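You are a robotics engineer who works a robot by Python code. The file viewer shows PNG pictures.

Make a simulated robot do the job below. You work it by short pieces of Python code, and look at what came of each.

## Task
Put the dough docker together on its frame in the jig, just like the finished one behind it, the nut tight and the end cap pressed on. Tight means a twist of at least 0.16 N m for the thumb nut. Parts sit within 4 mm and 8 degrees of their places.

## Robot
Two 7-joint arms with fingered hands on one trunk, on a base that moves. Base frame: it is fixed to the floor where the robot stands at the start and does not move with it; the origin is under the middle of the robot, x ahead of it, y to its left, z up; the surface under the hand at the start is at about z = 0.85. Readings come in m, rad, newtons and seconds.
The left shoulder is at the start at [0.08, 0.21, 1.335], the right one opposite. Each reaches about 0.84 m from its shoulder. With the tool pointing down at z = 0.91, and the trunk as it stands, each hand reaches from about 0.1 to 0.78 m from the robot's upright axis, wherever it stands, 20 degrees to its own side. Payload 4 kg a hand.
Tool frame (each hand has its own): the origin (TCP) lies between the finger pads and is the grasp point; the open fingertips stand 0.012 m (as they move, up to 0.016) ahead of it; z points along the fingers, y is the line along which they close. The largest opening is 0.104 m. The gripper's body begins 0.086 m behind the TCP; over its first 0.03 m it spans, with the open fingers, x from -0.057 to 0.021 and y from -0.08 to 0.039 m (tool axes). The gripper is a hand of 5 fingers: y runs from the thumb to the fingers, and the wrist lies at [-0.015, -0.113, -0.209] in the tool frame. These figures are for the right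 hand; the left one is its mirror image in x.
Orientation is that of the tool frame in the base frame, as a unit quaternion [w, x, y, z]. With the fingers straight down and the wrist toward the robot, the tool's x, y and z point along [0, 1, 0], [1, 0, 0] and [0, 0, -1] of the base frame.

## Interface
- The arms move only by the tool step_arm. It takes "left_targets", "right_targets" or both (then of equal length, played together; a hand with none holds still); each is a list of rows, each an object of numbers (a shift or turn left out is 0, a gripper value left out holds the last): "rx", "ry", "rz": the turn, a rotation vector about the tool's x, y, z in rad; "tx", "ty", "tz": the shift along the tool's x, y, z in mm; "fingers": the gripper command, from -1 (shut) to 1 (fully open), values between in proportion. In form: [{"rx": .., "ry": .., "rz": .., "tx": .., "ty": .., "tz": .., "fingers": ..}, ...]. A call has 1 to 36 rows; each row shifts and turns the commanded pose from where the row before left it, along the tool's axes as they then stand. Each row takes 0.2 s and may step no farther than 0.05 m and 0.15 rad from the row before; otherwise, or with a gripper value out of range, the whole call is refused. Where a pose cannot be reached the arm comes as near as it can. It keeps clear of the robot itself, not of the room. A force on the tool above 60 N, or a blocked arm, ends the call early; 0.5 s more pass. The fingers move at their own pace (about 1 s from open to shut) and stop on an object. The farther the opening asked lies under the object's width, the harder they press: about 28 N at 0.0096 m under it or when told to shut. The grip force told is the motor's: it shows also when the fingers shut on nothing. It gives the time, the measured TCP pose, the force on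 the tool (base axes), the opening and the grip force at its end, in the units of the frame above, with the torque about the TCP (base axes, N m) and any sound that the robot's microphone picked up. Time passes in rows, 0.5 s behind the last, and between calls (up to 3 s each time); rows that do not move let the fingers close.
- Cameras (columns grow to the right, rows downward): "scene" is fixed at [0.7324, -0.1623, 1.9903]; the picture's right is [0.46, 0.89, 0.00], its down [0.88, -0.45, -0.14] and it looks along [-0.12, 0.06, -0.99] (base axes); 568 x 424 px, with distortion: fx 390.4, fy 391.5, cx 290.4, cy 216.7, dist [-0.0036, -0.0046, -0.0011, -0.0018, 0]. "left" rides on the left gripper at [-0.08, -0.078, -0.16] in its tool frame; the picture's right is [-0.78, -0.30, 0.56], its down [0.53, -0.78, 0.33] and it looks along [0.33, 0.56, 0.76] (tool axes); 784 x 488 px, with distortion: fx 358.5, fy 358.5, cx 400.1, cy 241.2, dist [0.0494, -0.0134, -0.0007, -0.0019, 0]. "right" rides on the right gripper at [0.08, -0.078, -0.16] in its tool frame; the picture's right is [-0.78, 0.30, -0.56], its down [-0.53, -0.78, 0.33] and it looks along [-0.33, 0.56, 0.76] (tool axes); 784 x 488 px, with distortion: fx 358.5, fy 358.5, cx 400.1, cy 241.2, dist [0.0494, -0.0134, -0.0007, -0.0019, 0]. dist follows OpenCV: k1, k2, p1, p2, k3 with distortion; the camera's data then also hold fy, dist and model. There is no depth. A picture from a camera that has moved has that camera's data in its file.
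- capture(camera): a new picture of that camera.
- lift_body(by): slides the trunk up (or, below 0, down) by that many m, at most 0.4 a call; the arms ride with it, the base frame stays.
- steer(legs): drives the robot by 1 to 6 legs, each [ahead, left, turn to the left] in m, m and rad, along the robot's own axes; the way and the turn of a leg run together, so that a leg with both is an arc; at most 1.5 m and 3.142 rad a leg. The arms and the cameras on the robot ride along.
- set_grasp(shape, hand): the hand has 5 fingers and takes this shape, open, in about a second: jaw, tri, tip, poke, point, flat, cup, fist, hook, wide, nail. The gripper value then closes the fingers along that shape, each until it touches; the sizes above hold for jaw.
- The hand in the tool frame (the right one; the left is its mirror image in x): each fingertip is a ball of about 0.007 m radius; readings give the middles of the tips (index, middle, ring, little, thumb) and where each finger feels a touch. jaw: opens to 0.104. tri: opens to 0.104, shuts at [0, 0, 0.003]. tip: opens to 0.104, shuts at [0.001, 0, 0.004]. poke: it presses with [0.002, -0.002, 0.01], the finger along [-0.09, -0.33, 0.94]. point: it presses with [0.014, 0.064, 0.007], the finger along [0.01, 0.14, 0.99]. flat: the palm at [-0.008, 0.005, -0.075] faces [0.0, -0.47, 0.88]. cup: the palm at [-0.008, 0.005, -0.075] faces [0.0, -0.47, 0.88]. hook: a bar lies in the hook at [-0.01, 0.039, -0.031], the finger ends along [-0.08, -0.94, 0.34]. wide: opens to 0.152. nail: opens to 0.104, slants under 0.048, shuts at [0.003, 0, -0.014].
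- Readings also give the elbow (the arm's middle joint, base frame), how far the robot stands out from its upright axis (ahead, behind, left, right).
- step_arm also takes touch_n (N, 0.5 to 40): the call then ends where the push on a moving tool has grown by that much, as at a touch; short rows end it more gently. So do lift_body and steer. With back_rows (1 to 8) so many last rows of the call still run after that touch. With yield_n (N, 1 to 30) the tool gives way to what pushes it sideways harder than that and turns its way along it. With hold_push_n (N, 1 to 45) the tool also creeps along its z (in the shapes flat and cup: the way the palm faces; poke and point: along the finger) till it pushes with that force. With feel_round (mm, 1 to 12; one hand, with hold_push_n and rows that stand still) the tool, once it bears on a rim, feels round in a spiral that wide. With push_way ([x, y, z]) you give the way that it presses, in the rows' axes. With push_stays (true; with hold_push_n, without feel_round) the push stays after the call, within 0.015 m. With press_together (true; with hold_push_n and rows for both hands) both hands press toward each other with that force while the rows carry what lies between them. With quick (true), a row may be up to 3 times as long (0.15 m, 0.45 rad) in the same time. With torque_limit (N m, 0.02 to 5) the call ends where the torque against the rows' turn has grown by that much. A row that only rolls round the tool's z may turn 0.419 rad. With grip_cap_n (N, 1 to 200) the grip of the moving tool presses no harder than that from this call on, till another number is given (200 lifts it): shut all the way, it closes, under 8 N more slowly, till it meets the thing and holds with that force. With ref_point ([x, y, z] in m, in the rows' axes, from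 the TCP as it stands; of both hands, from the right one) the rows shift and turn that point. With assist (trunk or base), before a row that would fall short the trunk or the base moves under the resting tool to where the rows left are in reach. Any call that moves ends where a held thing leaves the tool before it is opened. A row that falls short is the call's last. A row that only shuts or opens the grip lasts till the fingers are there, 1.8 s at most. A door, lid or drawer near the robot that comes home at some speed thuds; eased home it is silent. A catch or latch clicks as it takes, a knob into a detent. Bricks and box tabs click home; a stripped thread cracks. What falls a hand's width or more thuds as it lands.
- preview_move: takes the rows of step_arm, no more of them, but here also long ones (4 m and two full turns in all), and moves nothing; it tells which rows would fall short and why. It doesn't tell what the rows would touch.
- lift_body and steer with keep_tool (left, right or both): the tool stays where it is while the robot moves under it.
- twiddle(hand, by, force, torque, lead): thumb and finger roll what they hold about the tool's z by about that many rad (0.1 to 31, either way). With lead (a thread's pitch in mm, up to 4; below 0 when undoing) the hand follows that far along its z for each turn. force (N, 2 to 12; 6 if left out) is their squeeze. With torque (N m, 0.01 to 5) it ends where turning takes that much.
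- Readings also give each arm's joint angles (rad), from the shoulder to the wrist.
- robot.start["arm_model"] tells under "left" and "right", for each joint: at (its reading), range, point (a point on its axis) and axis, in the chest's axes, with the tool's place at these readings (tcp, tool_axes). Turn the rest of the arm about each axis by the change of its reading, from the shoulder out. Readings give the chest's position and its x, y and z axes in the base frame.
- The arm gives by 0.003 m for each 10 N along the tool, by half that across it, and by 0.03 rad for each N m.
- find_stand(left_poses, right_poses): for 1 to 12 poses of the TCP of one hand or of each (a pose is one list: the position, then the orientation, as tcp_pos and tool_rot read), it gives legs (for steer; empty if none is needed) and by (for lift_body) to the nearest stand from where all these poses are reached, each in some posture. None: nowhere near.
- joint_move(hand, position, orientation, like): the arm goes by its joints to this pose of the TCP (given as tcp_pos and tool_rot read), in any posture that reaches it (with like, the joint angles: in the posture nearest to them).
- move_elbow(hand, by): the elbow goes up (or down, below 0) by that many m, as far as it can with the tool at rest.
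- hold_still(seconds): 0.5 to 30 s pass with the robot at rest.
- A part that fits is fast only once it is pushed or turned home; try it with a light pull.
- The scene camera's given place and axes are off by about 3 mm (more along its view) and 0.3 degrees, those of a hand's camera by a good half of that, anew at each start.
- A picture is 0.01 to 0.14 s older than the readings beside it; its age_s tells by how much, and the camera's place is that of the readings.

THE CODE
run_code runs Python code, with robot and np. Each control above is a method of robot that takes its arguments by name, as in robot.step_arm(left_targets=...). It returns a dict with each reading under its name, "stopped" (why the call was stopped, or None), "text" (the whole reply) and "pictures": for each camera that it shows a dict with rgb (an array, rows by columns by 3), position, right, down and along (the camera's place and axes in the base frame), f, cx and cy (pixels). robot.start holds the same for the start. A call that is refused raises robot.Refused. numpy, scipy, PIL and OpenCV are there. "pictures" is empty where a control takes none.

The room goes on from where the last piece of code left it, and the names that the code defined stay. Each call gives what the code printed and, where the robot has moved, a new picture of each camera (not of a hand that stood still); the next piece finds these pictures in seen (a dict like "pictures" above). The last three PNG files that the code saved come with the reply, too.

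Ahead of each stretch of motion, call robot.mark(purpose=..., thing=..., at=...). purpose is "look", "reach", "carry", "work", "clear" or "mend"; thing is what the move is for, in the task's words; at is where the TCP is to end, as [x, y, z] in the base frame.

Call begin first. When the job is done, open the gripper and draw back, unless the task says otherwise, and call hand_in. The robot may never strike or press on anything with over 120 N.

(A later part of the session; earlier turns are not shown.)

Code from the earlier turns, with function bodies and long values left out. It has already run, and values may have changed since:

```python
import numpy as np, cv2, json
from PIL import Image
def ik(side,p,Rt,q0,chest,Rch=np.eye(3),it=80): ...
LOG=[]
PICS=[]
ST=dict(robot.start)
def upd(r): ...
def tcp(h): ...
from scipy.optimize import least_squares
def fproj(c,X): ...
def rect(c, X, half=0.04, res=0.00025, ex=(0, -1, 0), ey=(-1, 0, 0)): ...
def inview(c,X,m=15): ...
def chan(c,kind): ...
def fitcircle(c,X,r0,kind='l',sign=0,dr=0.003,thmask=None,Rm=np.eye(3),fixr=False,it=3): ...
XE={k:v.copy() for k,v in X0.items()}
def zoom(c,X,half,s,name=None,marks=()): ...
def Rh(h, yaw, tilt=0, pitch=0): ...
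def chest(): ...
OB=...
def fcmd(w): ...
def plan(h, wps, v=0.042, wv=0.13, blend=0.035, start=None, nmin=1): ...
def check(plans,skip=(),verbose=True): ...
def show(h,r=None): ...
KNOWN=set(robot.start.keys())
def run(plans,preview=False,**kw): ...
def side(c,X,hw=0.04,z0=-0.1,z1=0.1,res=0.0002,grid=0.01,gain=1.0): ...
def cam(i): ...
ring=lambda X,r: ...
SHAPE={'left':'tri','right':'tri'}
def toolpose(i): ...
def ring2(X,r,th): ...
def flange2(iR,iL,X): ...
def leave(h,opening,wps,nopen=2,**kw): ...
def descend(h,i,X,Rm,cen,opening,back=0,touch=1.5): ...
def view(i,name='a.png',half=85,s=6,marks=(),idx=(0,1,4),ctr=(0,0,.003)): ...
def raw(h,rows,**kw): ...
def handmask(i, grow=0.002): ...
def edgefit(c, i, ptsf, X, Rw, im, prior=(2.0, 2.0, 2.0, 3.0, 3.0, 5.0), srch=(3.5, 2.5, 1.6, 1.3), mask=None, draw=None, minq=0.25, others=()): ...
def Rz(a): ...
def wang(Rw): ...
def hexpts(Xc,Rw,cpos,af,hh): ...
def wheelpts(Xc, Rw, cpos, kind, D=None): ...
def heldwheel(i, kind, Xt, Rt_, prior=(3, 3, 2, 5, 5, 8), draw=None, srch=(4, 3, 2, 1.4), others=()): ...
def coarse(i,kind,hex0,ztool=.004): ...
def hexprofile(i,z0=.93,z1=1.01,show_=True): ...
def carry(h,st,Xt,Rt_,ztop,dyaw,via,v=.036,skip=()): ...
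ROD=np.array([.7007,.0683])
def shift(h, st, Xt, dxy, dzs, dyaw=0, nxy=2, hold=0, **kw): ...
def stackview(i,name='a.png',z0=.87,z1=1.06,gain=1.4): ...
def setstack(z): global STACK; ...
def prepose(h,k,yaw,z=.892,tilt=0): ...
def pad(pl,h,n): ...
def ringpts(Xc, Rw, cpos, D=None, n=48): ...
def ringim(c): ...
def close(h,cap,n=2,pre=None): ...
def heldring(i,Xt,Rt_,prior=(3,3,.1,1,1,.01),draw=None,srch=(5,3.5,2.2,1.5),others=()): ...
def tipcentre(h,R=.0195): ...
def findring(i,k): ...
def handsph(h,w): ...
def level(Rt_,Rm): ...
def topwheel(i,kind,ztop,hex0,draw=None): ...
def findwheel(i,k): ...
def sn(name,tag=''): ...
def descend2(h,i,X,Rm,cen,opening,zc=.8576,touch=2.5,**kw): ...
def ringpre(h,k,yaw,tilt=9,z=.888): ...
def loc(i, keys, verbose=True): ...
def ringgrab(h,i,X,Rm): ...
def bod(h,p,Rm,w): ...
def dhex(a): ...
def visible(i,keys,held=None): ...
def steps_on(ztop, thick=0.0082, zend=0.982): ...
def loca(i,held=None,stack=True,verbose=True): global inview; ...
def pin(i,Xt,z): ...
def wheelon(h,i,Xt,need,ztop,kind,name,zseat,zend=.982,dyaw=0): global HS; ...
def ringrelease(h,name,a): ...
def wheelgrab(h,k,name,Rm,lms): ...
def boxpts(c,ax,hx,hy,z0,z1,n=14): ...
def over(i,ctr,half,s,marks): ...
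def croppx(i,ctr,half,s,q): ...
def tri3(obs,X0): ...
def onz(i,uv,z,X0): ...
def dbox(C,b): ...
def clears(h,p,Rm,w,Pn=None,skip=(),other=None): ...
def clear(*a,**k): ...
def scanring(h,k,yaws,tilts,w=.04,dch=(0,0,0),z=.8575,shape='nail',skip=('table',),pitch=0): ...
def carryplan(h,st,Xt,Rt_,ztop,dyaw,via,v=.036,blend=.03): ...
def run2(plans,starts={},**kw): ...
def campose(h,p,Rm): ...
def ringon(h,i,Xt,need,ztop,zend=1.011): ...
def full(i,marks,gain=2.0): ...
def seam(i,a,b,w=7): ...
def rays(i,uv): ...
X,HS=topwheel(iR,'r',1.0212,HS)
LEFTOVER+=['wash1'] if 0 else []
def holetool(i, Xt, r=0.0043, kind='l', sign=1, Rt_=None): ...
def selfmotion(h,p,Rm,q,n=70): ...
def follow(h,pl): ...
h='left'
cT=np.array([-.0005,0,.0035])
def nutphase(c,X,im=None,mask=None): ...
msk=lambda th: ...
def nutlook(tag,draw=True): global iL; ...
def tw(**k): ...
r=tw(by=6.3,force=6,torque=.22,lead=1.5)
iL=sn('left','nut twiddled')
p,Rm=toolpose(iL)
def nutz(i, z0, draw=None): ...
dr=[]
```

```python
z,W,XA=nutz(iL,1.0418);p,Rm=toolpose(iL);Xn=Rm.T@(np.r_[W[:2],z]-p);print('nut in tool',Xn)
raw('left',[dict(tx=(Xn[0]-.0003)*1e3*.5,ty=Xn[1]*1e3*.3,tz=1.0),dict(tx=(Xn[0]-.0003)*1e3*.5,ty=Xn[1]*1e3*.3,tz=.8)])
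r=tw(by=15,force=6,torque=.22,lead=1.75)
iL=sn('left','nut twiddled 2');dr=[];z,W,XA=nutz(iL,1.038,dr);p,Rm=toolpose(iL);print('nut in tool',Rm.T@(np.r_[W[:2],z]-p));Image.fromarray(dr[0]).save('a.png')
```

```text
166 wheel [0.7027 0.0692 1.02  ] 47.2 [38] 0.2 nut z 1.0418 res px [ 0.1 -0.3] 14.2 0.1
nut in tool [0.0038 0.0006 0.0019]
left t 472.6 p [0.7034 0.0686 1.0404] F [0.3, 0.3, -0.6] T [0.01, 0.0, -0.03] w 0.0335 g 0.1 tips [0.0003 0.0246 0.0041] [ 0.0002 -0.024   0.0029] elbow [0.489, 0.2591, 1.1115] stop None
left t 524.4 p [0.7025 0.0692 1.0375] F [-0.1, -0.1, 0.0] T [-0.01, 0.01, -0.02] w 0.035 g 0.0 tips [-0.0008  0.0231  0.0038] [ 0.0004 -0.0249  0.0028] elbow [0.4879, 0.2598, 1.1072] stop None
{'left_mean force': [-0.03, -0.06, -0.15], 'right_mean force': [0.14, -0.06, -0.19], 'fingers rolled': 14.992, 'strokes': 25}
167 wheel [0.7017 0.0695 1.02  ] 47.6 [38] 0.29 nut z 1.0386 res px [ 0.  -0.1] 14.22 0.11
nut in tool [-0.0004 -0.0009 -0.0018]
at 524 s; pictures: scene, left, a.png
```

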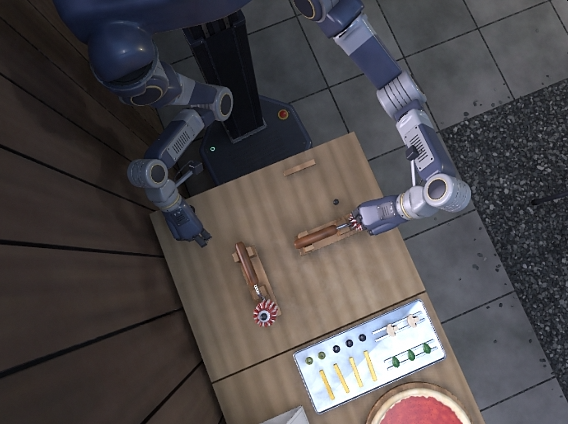

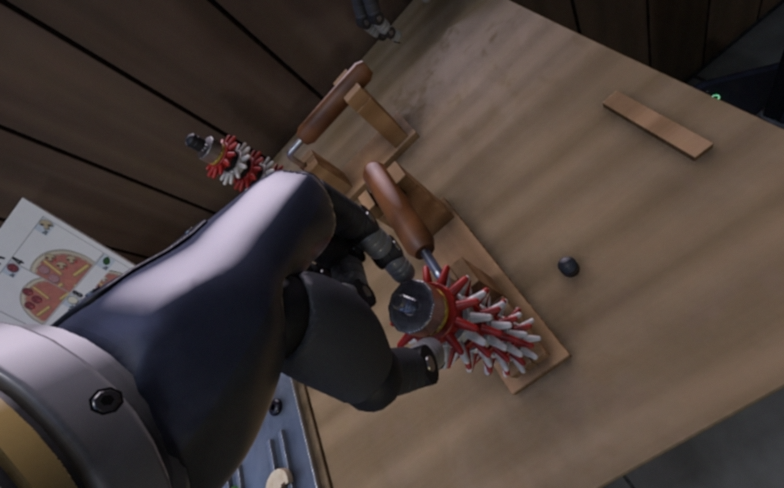

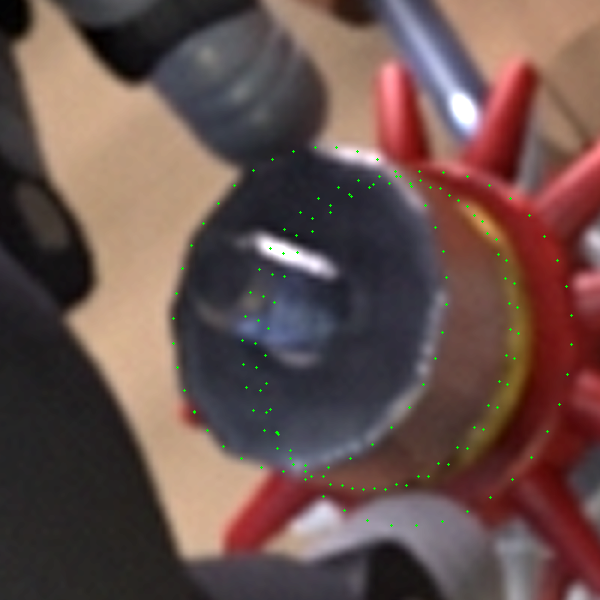

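```python
r=tw(by=12,force=6,torque=.22,lead=1.25);print(r['stopped']);print(r['text'][-900:])
iL=sn('left','nut twiddled 3');dr=[];z,W,XA=nutz(iL,1.0375,dr);p,Rm=toolpose(iL);print('nut in tool',Rm.T@(np.r_[W[:2],z]-p));Image.fromarray(dr[0]).save('a.png')
```

```text
left t 572.4 p [0.704  0.0693 1.0365] F [-0.7, -0.4, -0.8] T [0.02, 0.02, 0.0] w 0.0346 g 0.0 tips [-0.0014  0.0237  0.0047] [ 0.0012 -0.0254  0.0023] elbow [0.4874, 0.2595, 1.1063] stop None
{'left_mean force': [0.05, -0.46, 0.11], 'right_mean force': [-0.13, 0.13, 0.22], 'fingers rolled': 11.973, 'strokes': 23}
None
0.347, 1.138, -0.654, 1.051, 1.337, -1.883, -1.278]
left_elbow: [0.4874, 0.2595, 1.1063]
right_tcp_pos: [0.5178, -0.3348, 0.9153]
right_tool_rot: [0.023, 0.688, 0.725, 0.024]
right_ft_force: [-0.3, -0.7, 0.0]
right_mean force: [-0.13, 0.13, 0.22]
right_ft_torque: [0.04, 0.01, -0.04]
right_width: 0.0495
right_grip_force: 0.1
right_shape: tri
right_fingertips: [[0.0091, 0.032, 0.0041], [-0.0089, 0.0323, 0.0045], [-0.025, -0.0062, -0.0547], [-0.0351, -0.0095, -0.0621], [-0.0016, -0.0328, 0.0027]]
right_joint angles: [-1.541, 0.344, 2.278, 2.267, 0.272, -1.555, -0.82]
right_elbow: [0.2301, -0.1465, 0.9686]
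trunk travel left (down, up): [-0.622, 0.218]
robot x, y, heading: [0.1594, -0.0519, -0.0]
stands out: [0.633, 0.27, 0.381, 0.355]
chest position: [0.1649, -0.0517, 1.2474]
chest axes: [[1.0, -0.001, -0.0023], [0.001, 1.0, -0.0002], [0.0023, 0.0002, 1.0]]
fingers rolled: 11.973
strokes: 23
168 wheel [0.7021 0.071  1.02  ] 47.3 [38] 0.32 nut z 1.0386 res px [-0.1  0.2] 14.24 0.1
nut in tool [-0.0005 -0.0013 -0.0041]
at 572 s; pictures: scene, a.png
```

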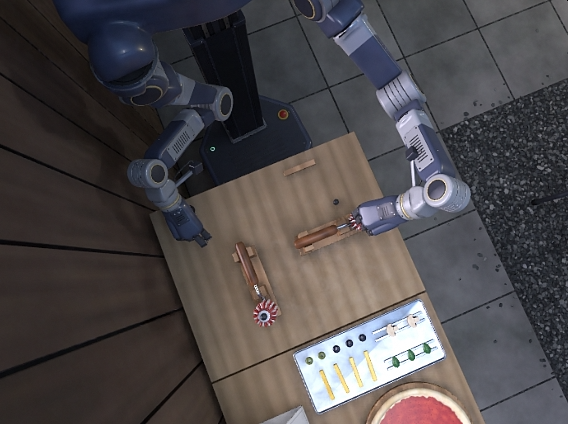

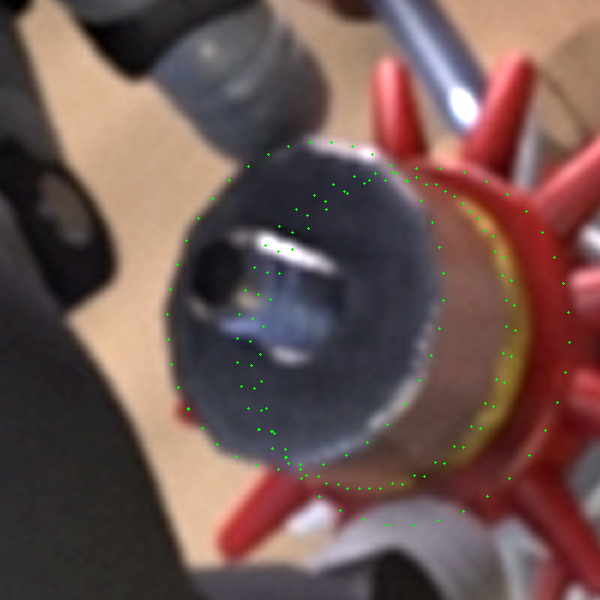

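```python
for i,z in((165,1.0437),(166,1.0418),(167,1.0386),(168,1.0386)):
    z,W,XA=nutz(i,z);print('   phase',nutphase(cam(i),XA))
def rectnut(i,z):
    z,W,XA=nutz(i,z);im,G=rect(cam(i),XA,.022,.00008);return np.clip(im*2.2,0,255).astype(np.uint8)
Image.fromarray(np.hstack([rectnut(167,1.0386),rectnut(168,1.0386)])).save('a.png')
print([ (r['time'],{k:v for k,v in r.items() if 'sound' in k or 'hear' in k}) for r in LOG[-6:]]);print(LOG[-1]['text'][:900])
```

```text
165 wheel [0.6989 0.0687 1.02  ] 48.2 [39] 0.27 nut z 1.0437 res px [-0.1  0.4] 14.28 0.09
   phase (array([14.27,  0.02,  0.  ]), np.float64(0.156), np.float64(1.1797745250521763))
166 wheel [0.7027 0.0692 1.02  ] 47.2 [38] 0.2 nut z 1.0418 res px [ 0.1 -0.3] 14.2 0.1
   phase (array([14.17,  0.03,  0.03]), np.float64(0.196), np.float64(10.952804167163146))
167 wheel [0.7017 0.0695 1.02  ] 47.6 [38] 0.29 nut z 1.0386 res px [ 0.  -0.1] 14.17 0.11
   phase (array([14.17,  0.03,  0.02]), np.float64(0.168), np.float64(21.292933285689536))
168 wheel [0.7021 0.071  1.02  ] 47.3 [38] 0.32 nut z 1.0386 res px [-0.1  0.2] 14.14 0.11
   phase (array([14.13,  0.04,  0.  ]), np.float64(0.15), np.float64(21.304891934176176))
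167 wheel [0.7017 0.0695 1.02  ] 47.6 [38] 0.29 nut z 1.0386 res px [ 0.  -0.1] 14.17 0.11
168 wheel [0.7021 0.071  1.02  ] 47.3 [38] 0.32 nut z 1.0386 res px [-0.1  0.2] 14.14 0.11
[(447.5, {}), (449.5, {}), (471.9, {}), (472.6, {}), (524.4, {}), (572.4, {})]
time: 572.4
left_tcp_pos: [0.704, 0.0693, 1.0365]
left_tool_rot: [0.0, 0.993, -0.118, 0.002]
left_ft_force: [-0.7, -0.4, -0.8]
left_mean force: [0.05, -0.46, 0.11]
left_ft_torque: [0.02, 0.02, 0.0]
left_width: 0.0346
left_grip_force: 0.0
left_shape: tip
left_fingertips: [[-0.0014, 0.0237, 0.0047], [0.009, -0.0028, -0.0478], [0.0255, -0.0059, -0.0549], [0.0362, -0.0079, -0.0623], [0.0012, -0.0254, 0.0023]]
left_joint angles: [0.347, 1.138, -0.654, 1.051, 1.337, -1.883, -1.278]
left_elbow: [0.4874, 0.2595, 1.1063]
right_tcp_pos: [0.5178, -0.3348, 0.9153]
right_tool_rot: [0.023, 0.688, 0.725, 0.024]
right_ft_force: [-0.3, -0.7, 0.0]
right_mean force: [-0.13, 0.13, 0.22]
right_ft_torque: [0.04, 0.01, -0.04]
right_width: 0.0495
right_grip_force: 0.1
right_shape: tri
right_fingertips: [[0.0091, 0.032, 0.0041], [-0.0089, 0.0323, 0.0045], [-0.025, -0.0062, -0.0547], [-0.0351, -0.0095, -0.0621],
at 572 s; pictures: a.png
```

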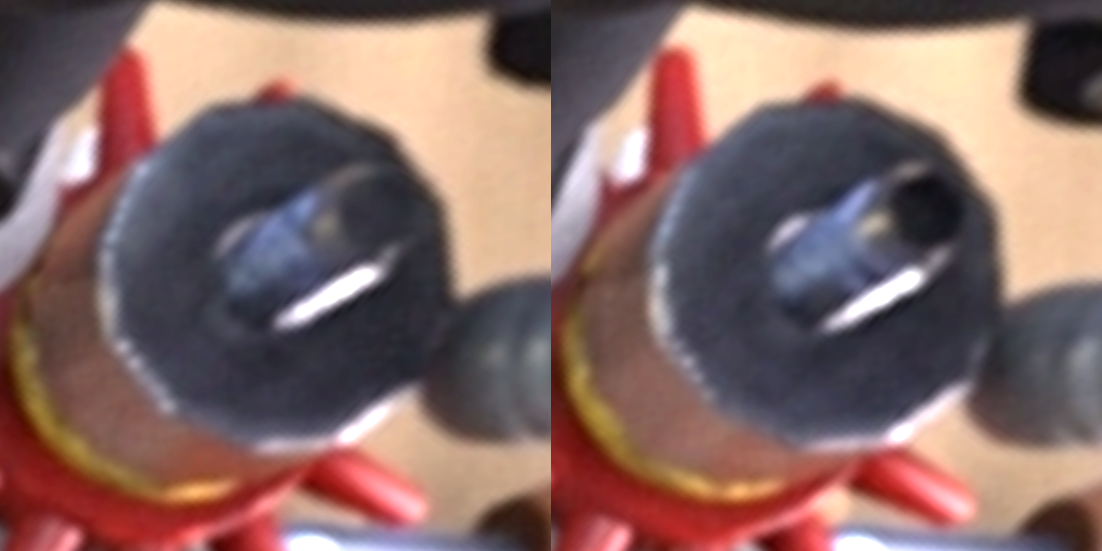

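```python
h='left';p,Rm=toolpose(168);yaw=np.degrees(np.arctan2(Rm[1,1],Rm[0,1]));print('yaw',yaw)
d=np.radians(-88-yaw)
rows=[dict(rz=-d/2,tz=-1.2,ty=-.6,tx=-.2,fingers=fcmd(.035)),dict(rz=-d/2,tz=-1.2,ty=-.5,fingers=fcmd(.035)),dict(fingers=-1),{},{}]
raw(h,rows,grip_cap_n=26)
iL=sn(h,'nut firm grip');view(iL,'a.png',half=50,s=7,idx=(0,4));z,W,XA=nutz(iL,1.0386);p,Rm=toolpose(iL);print('nut in tool',Rm.T@(np.r_[W[:2],z]-p),nutphase(cam(iL),XA))
T0=np.array(ST['left_ft_torque'])
```

```text
yaw -103.4882068625389
left t 574.9 p [0.7034 0.0699 1.0382] F [-0.5, -0.6, 0.5] T [-0.01, -0.01, 0.01] w 0.021 g 26.0 tips [0.     0.0187 0.0037] [-0.0001 -0.0176  0.0028] elbow [0.4752, 0.2659, 1.0853] stop None
    {'left_touch': [[0.0004, 0.015, 0.0035], None, None, None, [-0.0004, -0.0133, 0.0027]]}
169 wheel [0.7029 0.0696 1.02  ] 48.0 [36] 0.22 nut z 1.039 res px [-0.   0.1] 14.16 0.1
nut in tool [ 0.0006  0.0004 -0.0019] (array([14.15, -0.03,  0.04]), np.float64(0.182), np.float64(21.11062758445936))
at 575 s; pictures: scene, left, a.png
```

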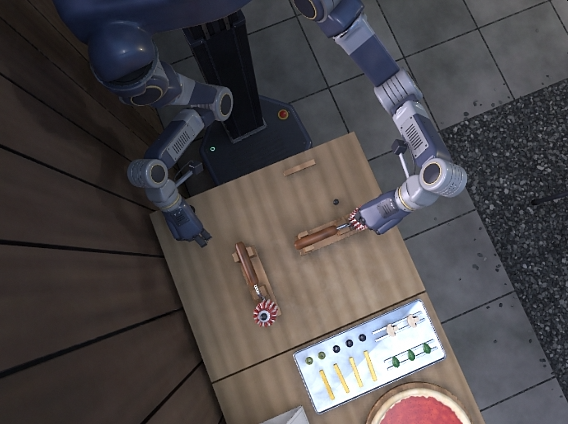

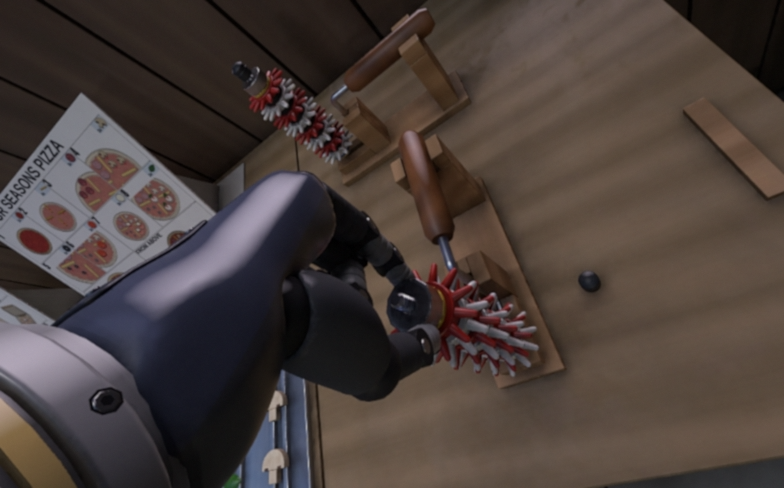

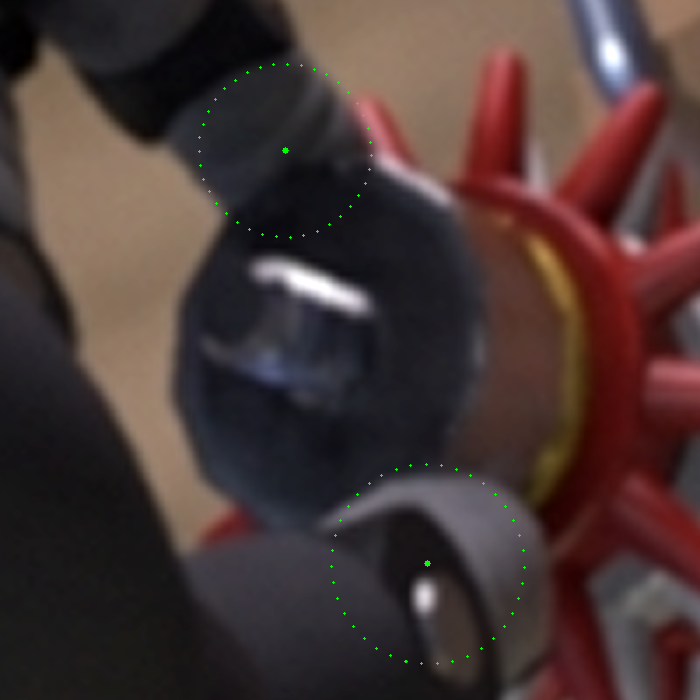

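```python
r=raw(h,[dict(rz=.025)]*30,torque_limit=.22,ref_point=[.0005,.0003,0]);print(r['stopped'],ST['left_ft_torque'],T0)
iL=sn(h,'nut tightened');view(iL,'a.png',half=50,s=7,idx=(0,4));z,W,XA=nutz(iL,1.0386);p,Rm=toolpose(iL)
print('yaw',np.degrees(np.arctan2(Rm[1,1],Rm[0,1])),'nut in tool',Rm.T@(np.r_[W[:2],z]-p),nutphase(cam(iL),XA))
print([upd(robot.capture(camera='left'))['left_ft_torque'] for _ in range(4)])
```

```text
left t 579.4 p [0.7029 0.0699 1.0373] F [0.7, -0.3, 0.2] T [0.0, 0.0, 0.22] w 0.021 g 26.0 tips [0.     0.0187 0.0037] [-0.0004 -0.0185  0.0031] elbow [0.4893, 0.2686, 1.1142] stop stopped in row 12 (left hand): the torque grew by the amount asked; the commanded pose is now the measured one
    {'left_touch': [[-0.0006, 0.0156, 0.0042], None, None, None, [0.0006, -0.0142, 0.0033]]}
stopped in row 12 (left hand): the torque grew by the amount asked; the commanded pose is now the measured one [0.0, 0.0, 0.22] [-0.01 -0.01  0.01]
170 wheel [0.7034 0.0678 1.02  ] 47.3 [40] 0.15 nut z 1.0392 res px [-0.   0.1] 14.34 0.09
yaw -103.59922528207935 nut in tool [0.0012 0.0012 0.0003] (array([14.34,  0.07,  0.01]), np.float64(0.217), np.float64(11.942607317999736))
Traceback (most recent call last):
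  File "code192", line 4, in <module>
    print([upd(robot.capture(camera='left'))['left_ft_torque'] for _ in range(4)])
           ~~~~~~~~~~~~~~~~~~~~~~~~~~~~~~~~~^^^^^^^^^^^^^^^^^^
KeyError: 'left_ft_torque'
at 579 s; pictures: scene, left, a.png
```

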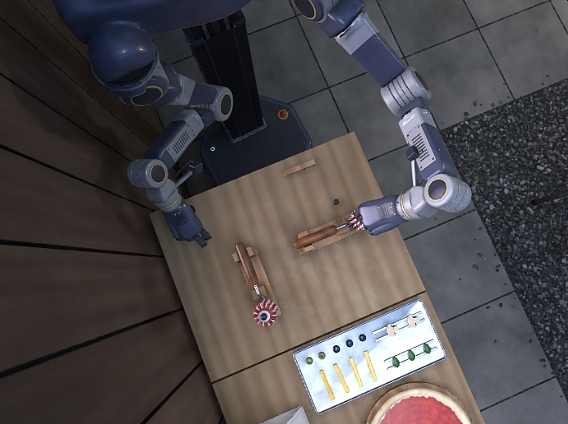

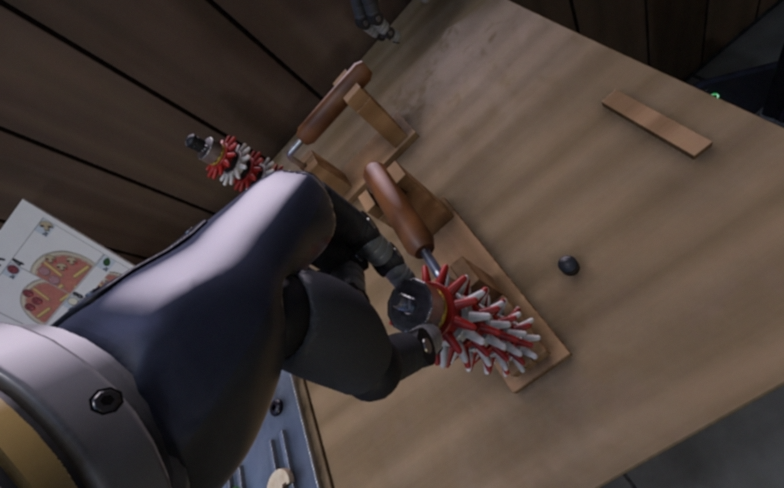

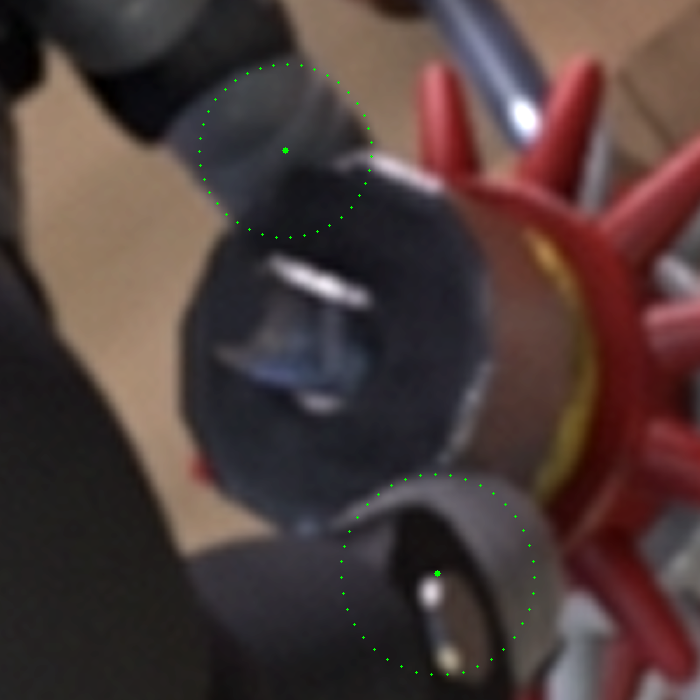

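```python
r=upd(robot.hold_still(seconds=.5));print(r['left_ft_torque'],r['left_ft_force'])
ims=[]
for i in(90,91,149,150):
    ims.append(side(cam(i),np.r_[XE['cap'][:2],.858],.014,-.018,.018,.00008,.005,2.2))
Image.fromarray(np.hstack(ims)).save('a.png')
print(XE['modelcap'])
ims=[]
for i in(69,148,155):
    try:
        if inview(PICS[i],XE['modelcap'],5):ims.append(side(cam(i),np.r_[XE['modelcap'][:2],1.04],.022,-.025,.028,.0001,.005,2.0))
    except Exception as e:print(e)
ims.append(side(cam(169),np.r_[XE['modelcap'][:2],1.04],.022,-.025,.028,.0001,.005,2.0));ims.append(side(cam(7),np.r_[XE['modelcap'][:2],1.04],.022,-.025,.028,.0001,.005,1.5))
Image.fromarray(np.hstack(ims)).save('b.png')
```

```text
[-0.04, 0.0, 0.21] [1.5, -0.1, -0.6]
[ 0.8029 -0.269   1.0579]
at 580 s; pictures: scene, a.png, b.png
```

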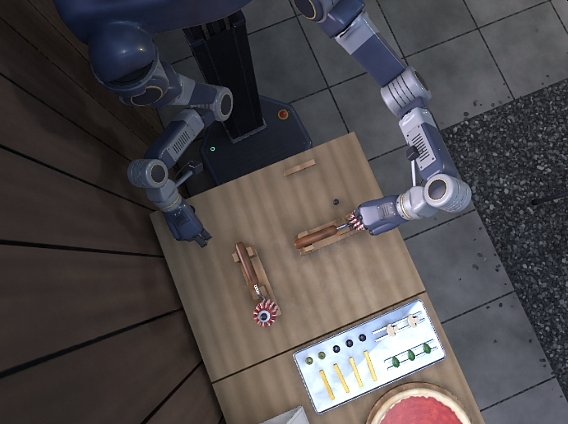

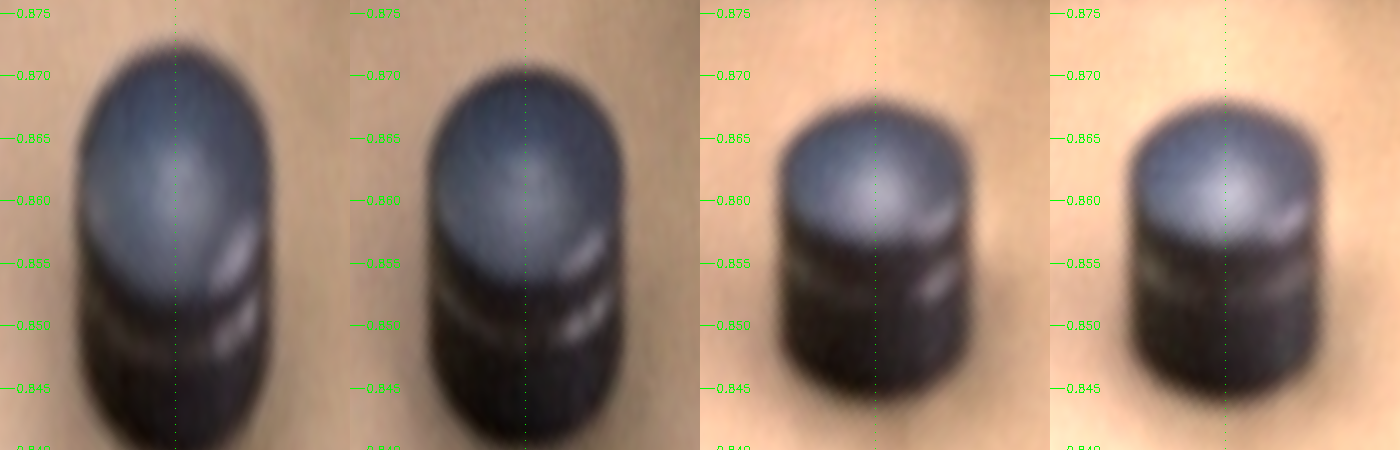

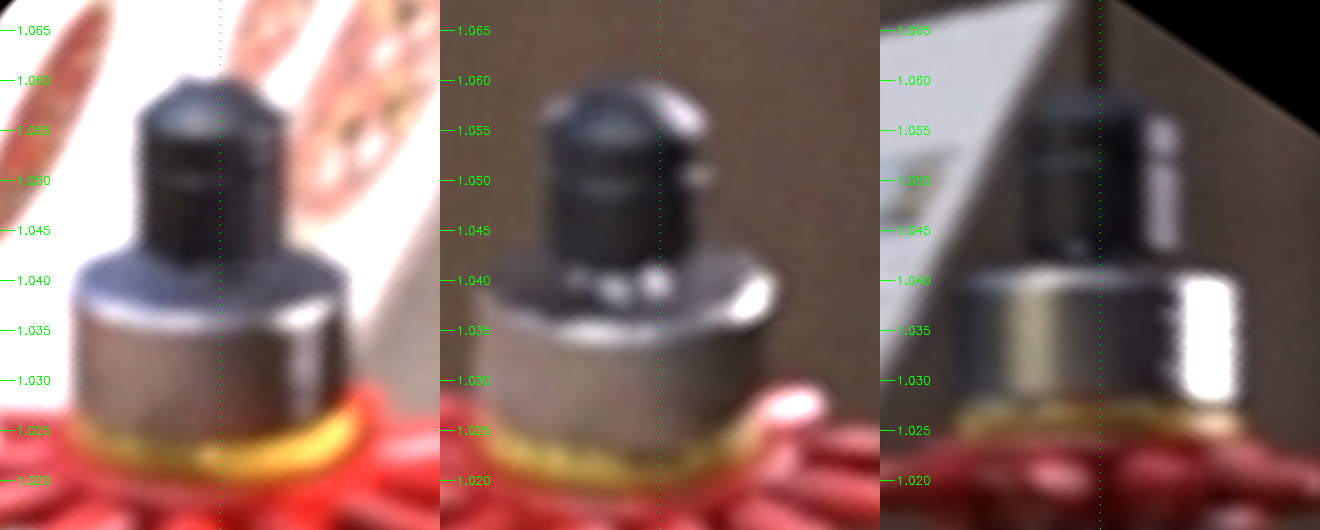

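```python
ch,Rch=chest();setstack(1.035);OB['stack']=(np.r_[ROD,.9],np.r_[ROD,1.01],.03)
old=SHAPE['left']
for pit in(0,-5,-9):
    s=''
    for yw in(0,10,20,30,40):
        Rm=Rh('left',yw,0,pit);m=(1,)
        for z in(.8585,.89,.92,.95,.98,1.01,1.04):
            p=np.r_[XE['cap'][:2],z]-Rm@cT;q,e,Pn=ik('left',p,Rm,[0.3,0,-.3,1.8,-.3,-1.2,.3],ch,Rch,it=200);m=min(m,clear('left',p,Rm,.028,Pn,('table',))+(z,round(e,3)))
        s+=f' | {yw}: {m}'
    print(pit,s)
```

```text
0  | 0: (0.01, 'stack', 'hand', 0.8585, np.float64(0.0)) | 10: (0.011, 'stack', 'hand', 0.8585, np.float64(0.0)) | 20: (0.009, 'stack', 'hand', 0.8585, np.float64(0.0)) | 30: (0.009, 'stack', 'hand', 0.8585, np.float64(0.0)) | 40: (0.01, 'stack', 'hand', 0.8585, np.float64(0.0))
-5  | 0: (0.014, 'stack', 'hand', 0.8585, np.float64(0.0)) | 10: (0.014, 'stack', 'hand', 0.8585, np.float64(0.0)) | 20: (0.012, 'stack', 'hand', 0.8585, np.float64(0.0)) | 30: (0.012, 'stack', 'hand', 0.8585, np.float64(0.0)) | 40: (0.013, 'stack', 'hand', 0.8585, np.float64(0.0))
-9  | 0: (0.017, 'stack', 'hand', 0.8585, np.float64(0.0)) | 10: (0.017, 'stack', 'hand', 0.8585, np.float64(0.0)) | 20: (0.015, 'stack', 'hand', 0.8585, np.float64(0.0)) | 30: (0.015, 'stack', 'hand', 0.8585, np.float64(0.0)) | 40: (0.016, 'stack', 'hand', 0.8585, np.float64(0.0))
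at 580 s; pictures: none, as the robot has not moved
```

```python
h='left'
robot.mark(purpose='clear',thing='thumb nut',at=[.703,.07,1.085])
raw(h,[dict(fingers=fcmd(.042))],grip_cap_n=12)
iL=sn(h,'nut released');dr=[];z,W,XA=nutz(iL,1.0386,dr);print(nutphase(cam(iL),XA));Image.fromarray(dr[0]).save('b.png')
RL=Rh(h,5,0,-2);cC=np.array([-.001,0,.0035]);pL=np.r_[XE['cap'][:2],.895]-RL@cC;p0,R0=tcp(h)
plL=plan(h,[(p0+[0,0,.05],R0,.042),(np.array([.65,.06,1.095]),Rh(h,-45),.036),(pL+[-.012,0,.16],RL,.03),(pL+[-.008,0,.06],RL,.03),(pL,RL,.03)],v=.036,wv=.14,blend=.025)
w,e=check({h:plL},skip=('core','rod','stack'));w2,e=check({h:plL[3:]});assert min(w[h][0],w2[h][0])>.009 and e<.001
run({h:plL},preview=True)
robot.mark(purpose='reach',thing='end cap',at=[.621,.046,.862])
run({h:plL})
iL=sn(h,'cap pre');view(iL,'a.png',half=70,s=6,idx=(0,4));print(ST['left_fingertips'])
```

```text
left t 581.4 p [0.7026 0.0697 1.0377] F [-0.5, 0.2, -0.8] T [-0.01, -0.03, -0.02] w 0.0424 g 0.1 tips [-0.0003  0.0277  0.0044] [-0.0007 -0.0298  0.0022] elbow [0.4893, 0.2686, 1.1142] stop None
171 wheel [0.7038 0.0681 1.02  ] 46.9 [42] 0.28 nut z 1.0386 res px [ 0.1 -0.2] 14.23 0.08
(array([14.22,  0.04,  0.02]), np.float64(0.163), np.float64(12.122372221215464))
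clearance {'left': (0.023, 'block', 'hand', 20)} ik 0.0002 rows 21
clearance {'left': (0.013, 'stack', 'hand', 17)} ik 0.0 rows 18
every row is in reach
left fingertips at the last pose, as now bent (base frame): [[0.651, 0.049, 0.895], [0.616, 0.054, 0.946], [0.612, 0.07, 0.956], [0.61, 0.082, 0.961], [0.593, 0.044, 0.894]]
left t 586.0 p [0.6217 0.0479 0.8986] F [-0.4, 0.3, -0.1] T [0.02, -0.02, -0.02] w 0.0285 g 0.1 tips [-0.0003  0.0225  0.0042] [ 0.0005 -0.0239  0.0038] elbow [0.3521, 0.2906, 1.0009] stop None
   off [0.7 1.1 0.1] mm [ 0.16 -0.18  0.03] deg
    {"left joints allow a turn about the tool's z of": [4.014, -0.698]}
[[-0.0003, 0.0225, 0.0042], [0.0074, -0.0043, -0.0474], [0.0252, -0.0078, -0.0562], [0.0358, -0.0082, -0.062], [0.0005, -0.0239, 0.0038]]
at 586 s; pictures: scene, left, b.png, a.png
```

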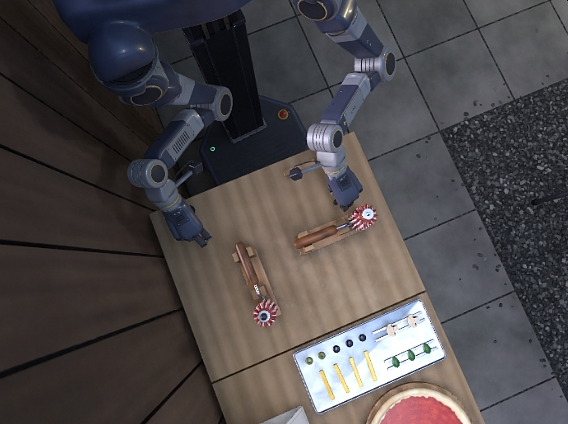

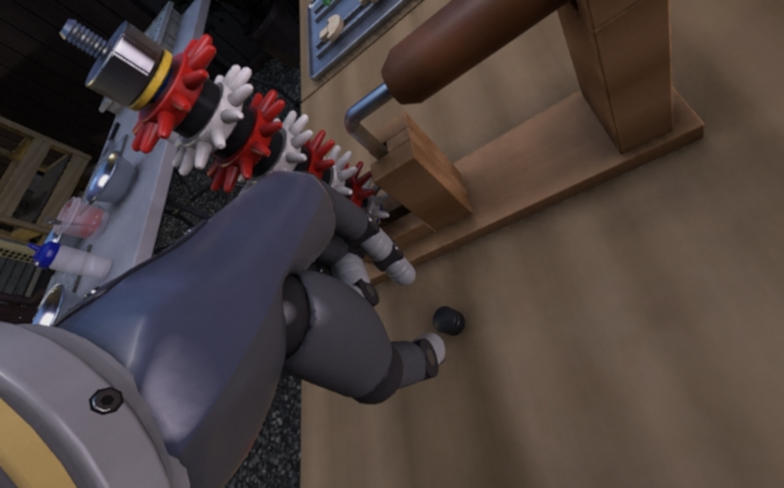

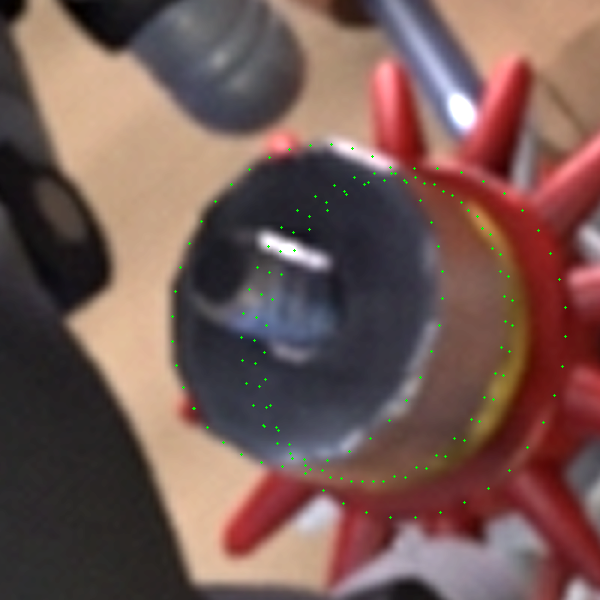

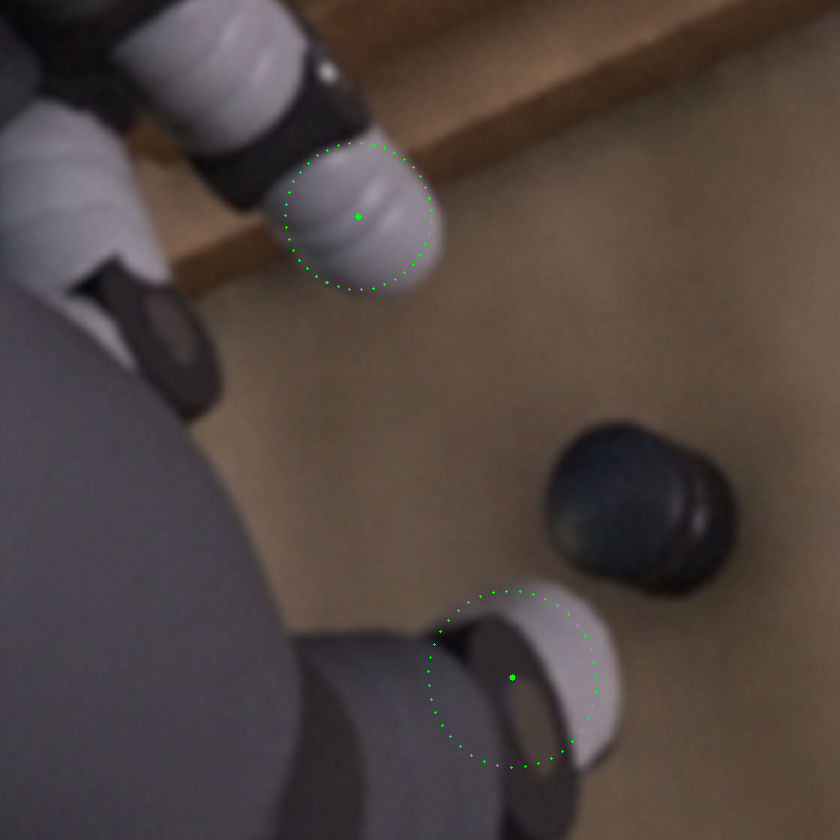

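```python
CD=dict(r=.00765,h=.0125)
def cappts(Xc,Rw,cpos,n=40):
    # Xc: middle of the shoulder; outline of the dark cap
    Pn=[];Nn=[];ty=[];v=Xc-cpos;vh=v-Rw[:,2]*(v@Rw[:,2]);vh/=np.linalg.norm(vh);sd=np.cross(Rw[:,2],vh)
    for a in np.linspace(0,2*np.pi,n,endpoint=False):
        u=vh*np.cos(a)+sd*np.sin(a);Pn.append(Xc+u*CD['r']-Rw[:,2]*CD['h']*(np.cos(a)<0));Nn.append(u);ty.append(0 if np.cos(a)>=0 else 1)
    for s in(1,-1):
        for t in(.2,.5,.8):Pn.append(Xc+s*sd*CD['r']-Rw[:,2]*CD['h']*t);Nn.append(s*sd);ty.append(2)
    return np.array(Pn),np.array(Nn),np.array(ty)
def capfit(i,X,Rw=np.eye(3),prior=(3,3,.02,.02,.02,.02),draw=None,mask=True):
    c=cam(i);Xc,R_,info=edgefit(c,i,cappts,np.array(X),Rw,ringim(c),prior=prior,mask=handmask(i,.001) if mask else None,minq=.15,draw=draw,srch=(4,3,2,1.4));print('cap',Xc,wang(R_)[1],info);return Xc,R_
dr=[];XC,_=capfit(iL,np.r_[XE['cap'][:2],.8625],draw=dr);p,Rm=toolpose(iL);print('cen now',p+Rm@cC)
Image.fromarray(dr[0]).save('a.png')
Image.fromarray(side(cam(iL),np.r_[ROD,1.0],.035,-.06,.06,.00012,.005,1.6)).save('b.png')
```

```text
cap [0.6219 0.0459 0.8625] [-0.  0.] {'n': [46], 'med': 0.15, 'sd': array([0.06, 0.07, 0.02, 0.02, 0.02, 0.02]), 'dil': array([0.35]), 'bias': {0: -0.0, 1: 0.0, 2: -0.05}}
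cen now [0.6219 0.0444 0.8951]
at 586 s; pictures: a.png, b.png
```

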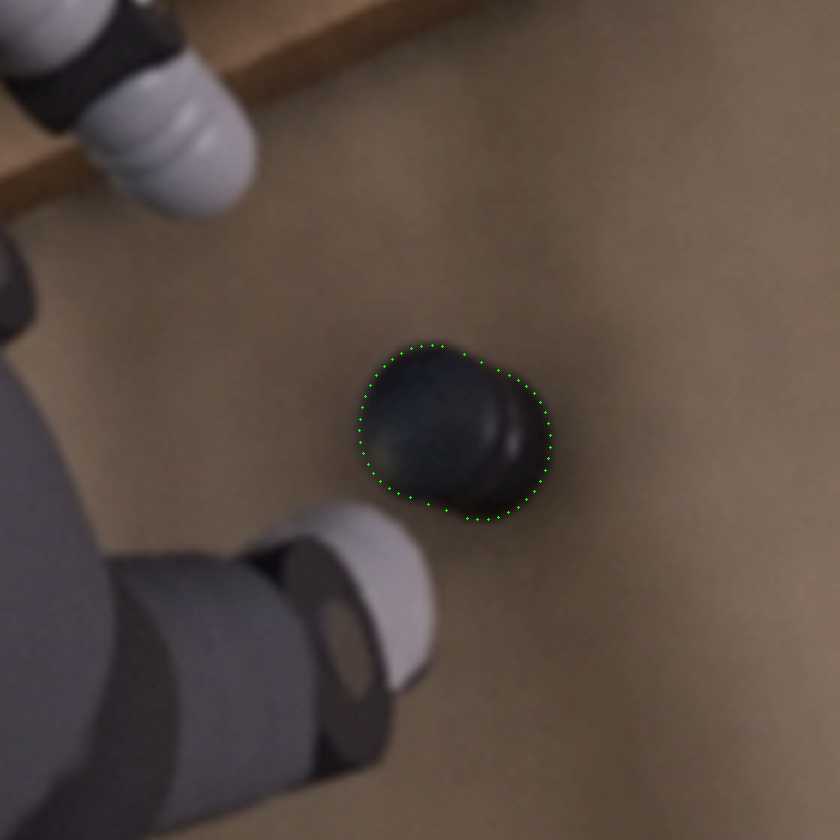

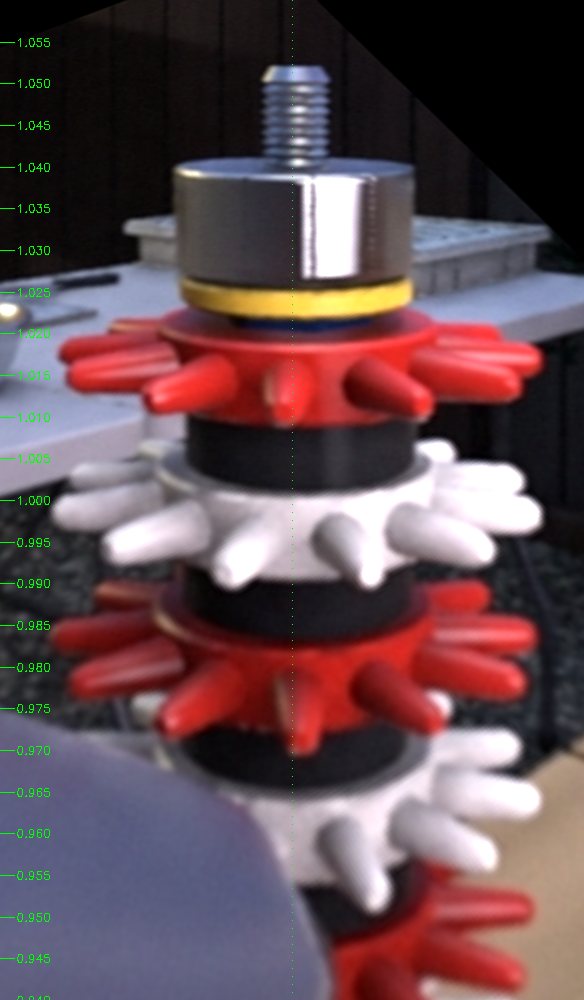

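```python
r=descend(h,iL,XC+[0,.0002,0],RL,cC,.03,back=.8)
iL=sn(h,'cap at');p,Rm=toolpose(iL);XC2,_=capfit(iL,XC);Xt=Rm.T@(XC2-p);print('cap shoulder in tool',Xt,ST[h+'_fingertips'])
view(iL,'b.png',half=50,s=6,idx=(0,4))
if abs(Xt[0]+.0007)<.0013 and abs(Xt[1])<.004 and tcp(h)[0][2]<.865:
    close(h,7,n=3)
    iL=sn(h,'cap gripped');view(iL,'a.png',half=50,s=7,idx=(0,4))
```

```text
left t 588.8 p [0.6234 0.049  0.8635] F [0.3, -1.2, 0.2] T [0.0, -0.01, -0.02] w 0.0284 g 0.0 tips [-0.0003  0.0225  0.0042] [ 0.0005 -0.0239  0.0038] elbow [0.3303, 0.2904, 0.9894] stop None
    {'a touch in row 10; it went on from row 15': ''}
cap [0.6208 0.0449 0.8625] [-0.  0.] {'n': [45], 'med': 0.13, 'sd': array([0.06, 0.08, 0.02, 0.02, 0.02, 0.02]), 'dil': array([0.28]), 'bias': {0: -0.04, 1: 0.06, 2: -0.07}}
cap shoulder in tool [-0.0012 -0.0012  0.0008] [[-0.0003, 0.0225, 0.0042], [0.0074, -0.0043, -0.0474], [0.0252, -0.0078, -0.0562], [0.0358, -0.0082, -0.062], [0.0005, -0.0239, 0.0038]]
left t 590.9 p [0.6235 0.049  0.8634] F [-0.5, -0.4, -0.6] T [0.01, 0.02, 0.01] w 0.0087 g 7.1 tips [-0.0011  0.0114  0.0038] [ 0.0005 -0.0142  0.0034] elbow [0.3303, 0.2904, 0.9894] stop None
    {'left_touch': [[-0.002, 0.0065, 0.0042], None, None, None, [-0.0007, -0.0092, 0.003]]}
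[[-0.0011, 0.0114, 0.0038], [0.0084, -0.003, -0.0577]] [0.0005, -0.0142, 0.0034]
at 591 s; pictures: scene, left, b.png, a.png
```

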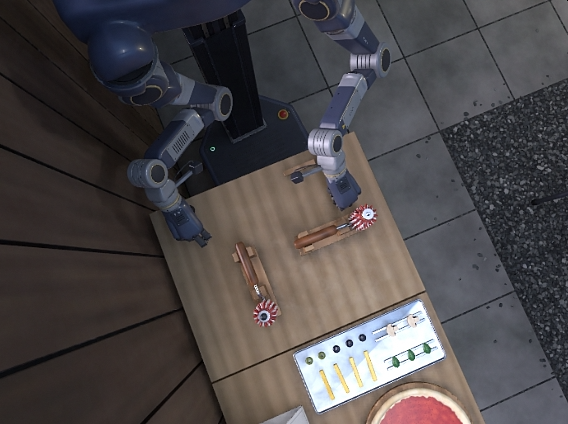

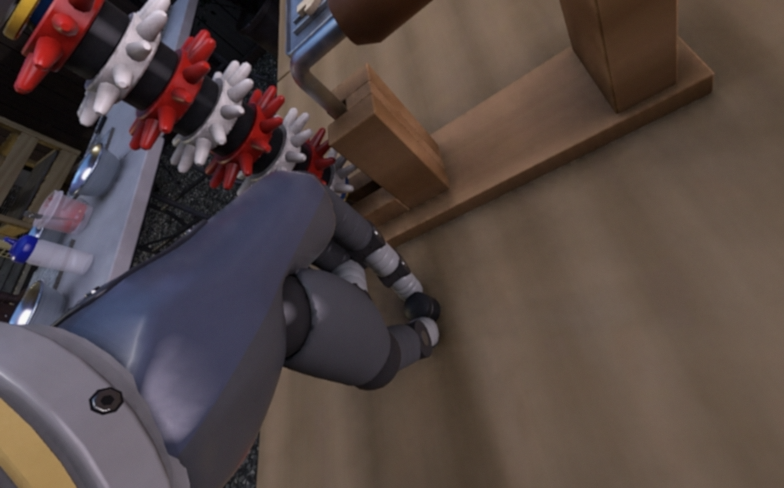

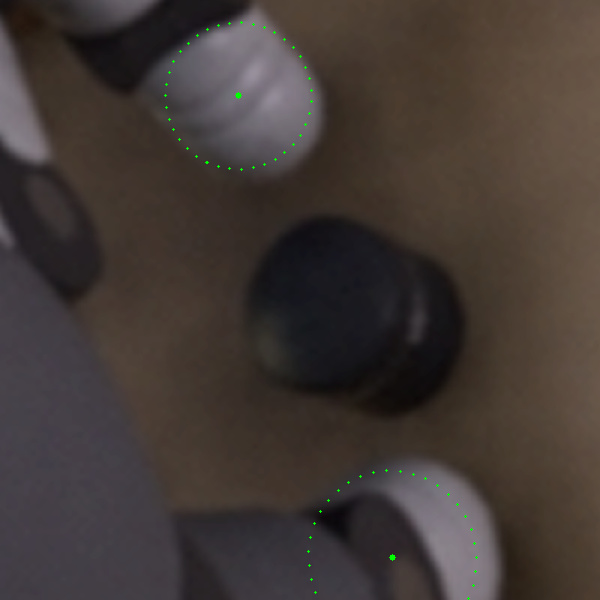

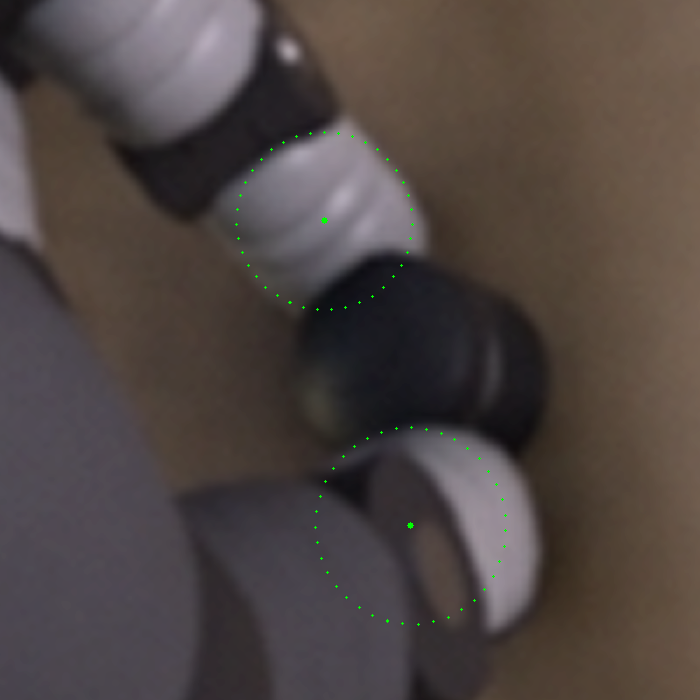

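```python
p,Rm=toolpose(iL);dr=[];XC3,Rw=capfit(iL,p+Rm@Xt,prior=(2,2,.1,3,3,.01),draw=dr);Xt=Rm.T@(XC3-p);Rt_=Rm.T@Rw;print(Xt)
Image.fromarray(dr[0][210:630,210:630]).save('b.png')
assert np.abs(wang(Rw)[1]).max()<5
LEFTOVER.remove('cap')
robot.mark(purpose='carry',thing='end cap',at=[.702,.069,1.071])
carry(h,(p,Rm),Xt,Rm.T,1.0705,-3,[(p+[-.005,0,.05],0),(p+[-.01,0,.19],.5),(np.array([.635,.052,1.09]),1)],v=.032)
iL=sn(h,'cap over rod');loca(iL,(Xt,.014),stack=False);p,Rm=toolpose(iL)
dr=[];z,W,XA=nutz(iL,1.0386,dr)
XC4,Rw=capfit(iL,p+Rm@Xt,Rm@Rt_,prior=(2,2,.1,3,3,.01),draw=dr);print(Rm.T@(XC4-p),'need',(np.array(ROD)-XC4[:2])*1e3,(W[:2]-XC4[:2])*1e3)
Image.fromarray(np.hstack([dr[0],np.clip(dr[1][120:720,120:720]*1.4,0,255).astype(np.uint8)])).save('a.png')
```

```text
cap [0.6207 0.0448 0.8625] [-1.1  1.1] {'n': [27], 'med': 0.16, 'sd': array([0.34, 0.32, 0.1 , 2.5 , 2.33, 0.01]), 'dil': array([0.64]), 'bias': {0: -0.02, 1: -0.02, 2: -0.08}}
[-0.0013 -0.0014  0.0008]
clearance {'left': (0.009, 'rod', 'tip', 11)} ik 0.0002 rows 12
left t 593.7 p [0.7011 0.0717 1.071 ] F [0.9, -0.3, -0.5] T [0.0, -0.01, -0.02] w 0.0084 g 7.3 tips [-0.0006  0.012   0.0043] [-0.0013 -0.0142  0.0033] elbow [0.4657, 0.3061, 1.1101] stop None
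    {'left_touch': [[-0.002, 0.007, 0.0043], None, None, None, [-0.002, -0.0088, 0.0028]]}
pic 175 pe [-0.3 -0.   0.2  0.2  0.6  0.5] chi2 1.2 {'o1': 0.09, 'o2': 0.03, 'o3': 0.08} dropped []
175 wheel [0.7016 0.0691 1.02  ] 46.8 [52] 0.24 nut z 1.0401 res px [ 0.2 -0.4] 14.21 0.1
cap [0.6997 0.0683 1.0721] [-1.4  1.8] {'n': [26], 'med': 0.15, 'sd': array([0.28, 0.27, 0.1 , 2.23, 2.04, 0.01]), 'dil': array([0.2]), 'bias': {0: -0.0, 1: -0.01, 2: -0.18}}
[-0.0024 -0.0009  0.0008] need [ 1.0119 -0.0494] [1.9142 0.7597]
at 594 s; pictures: scene, left, b.png, a.png
```

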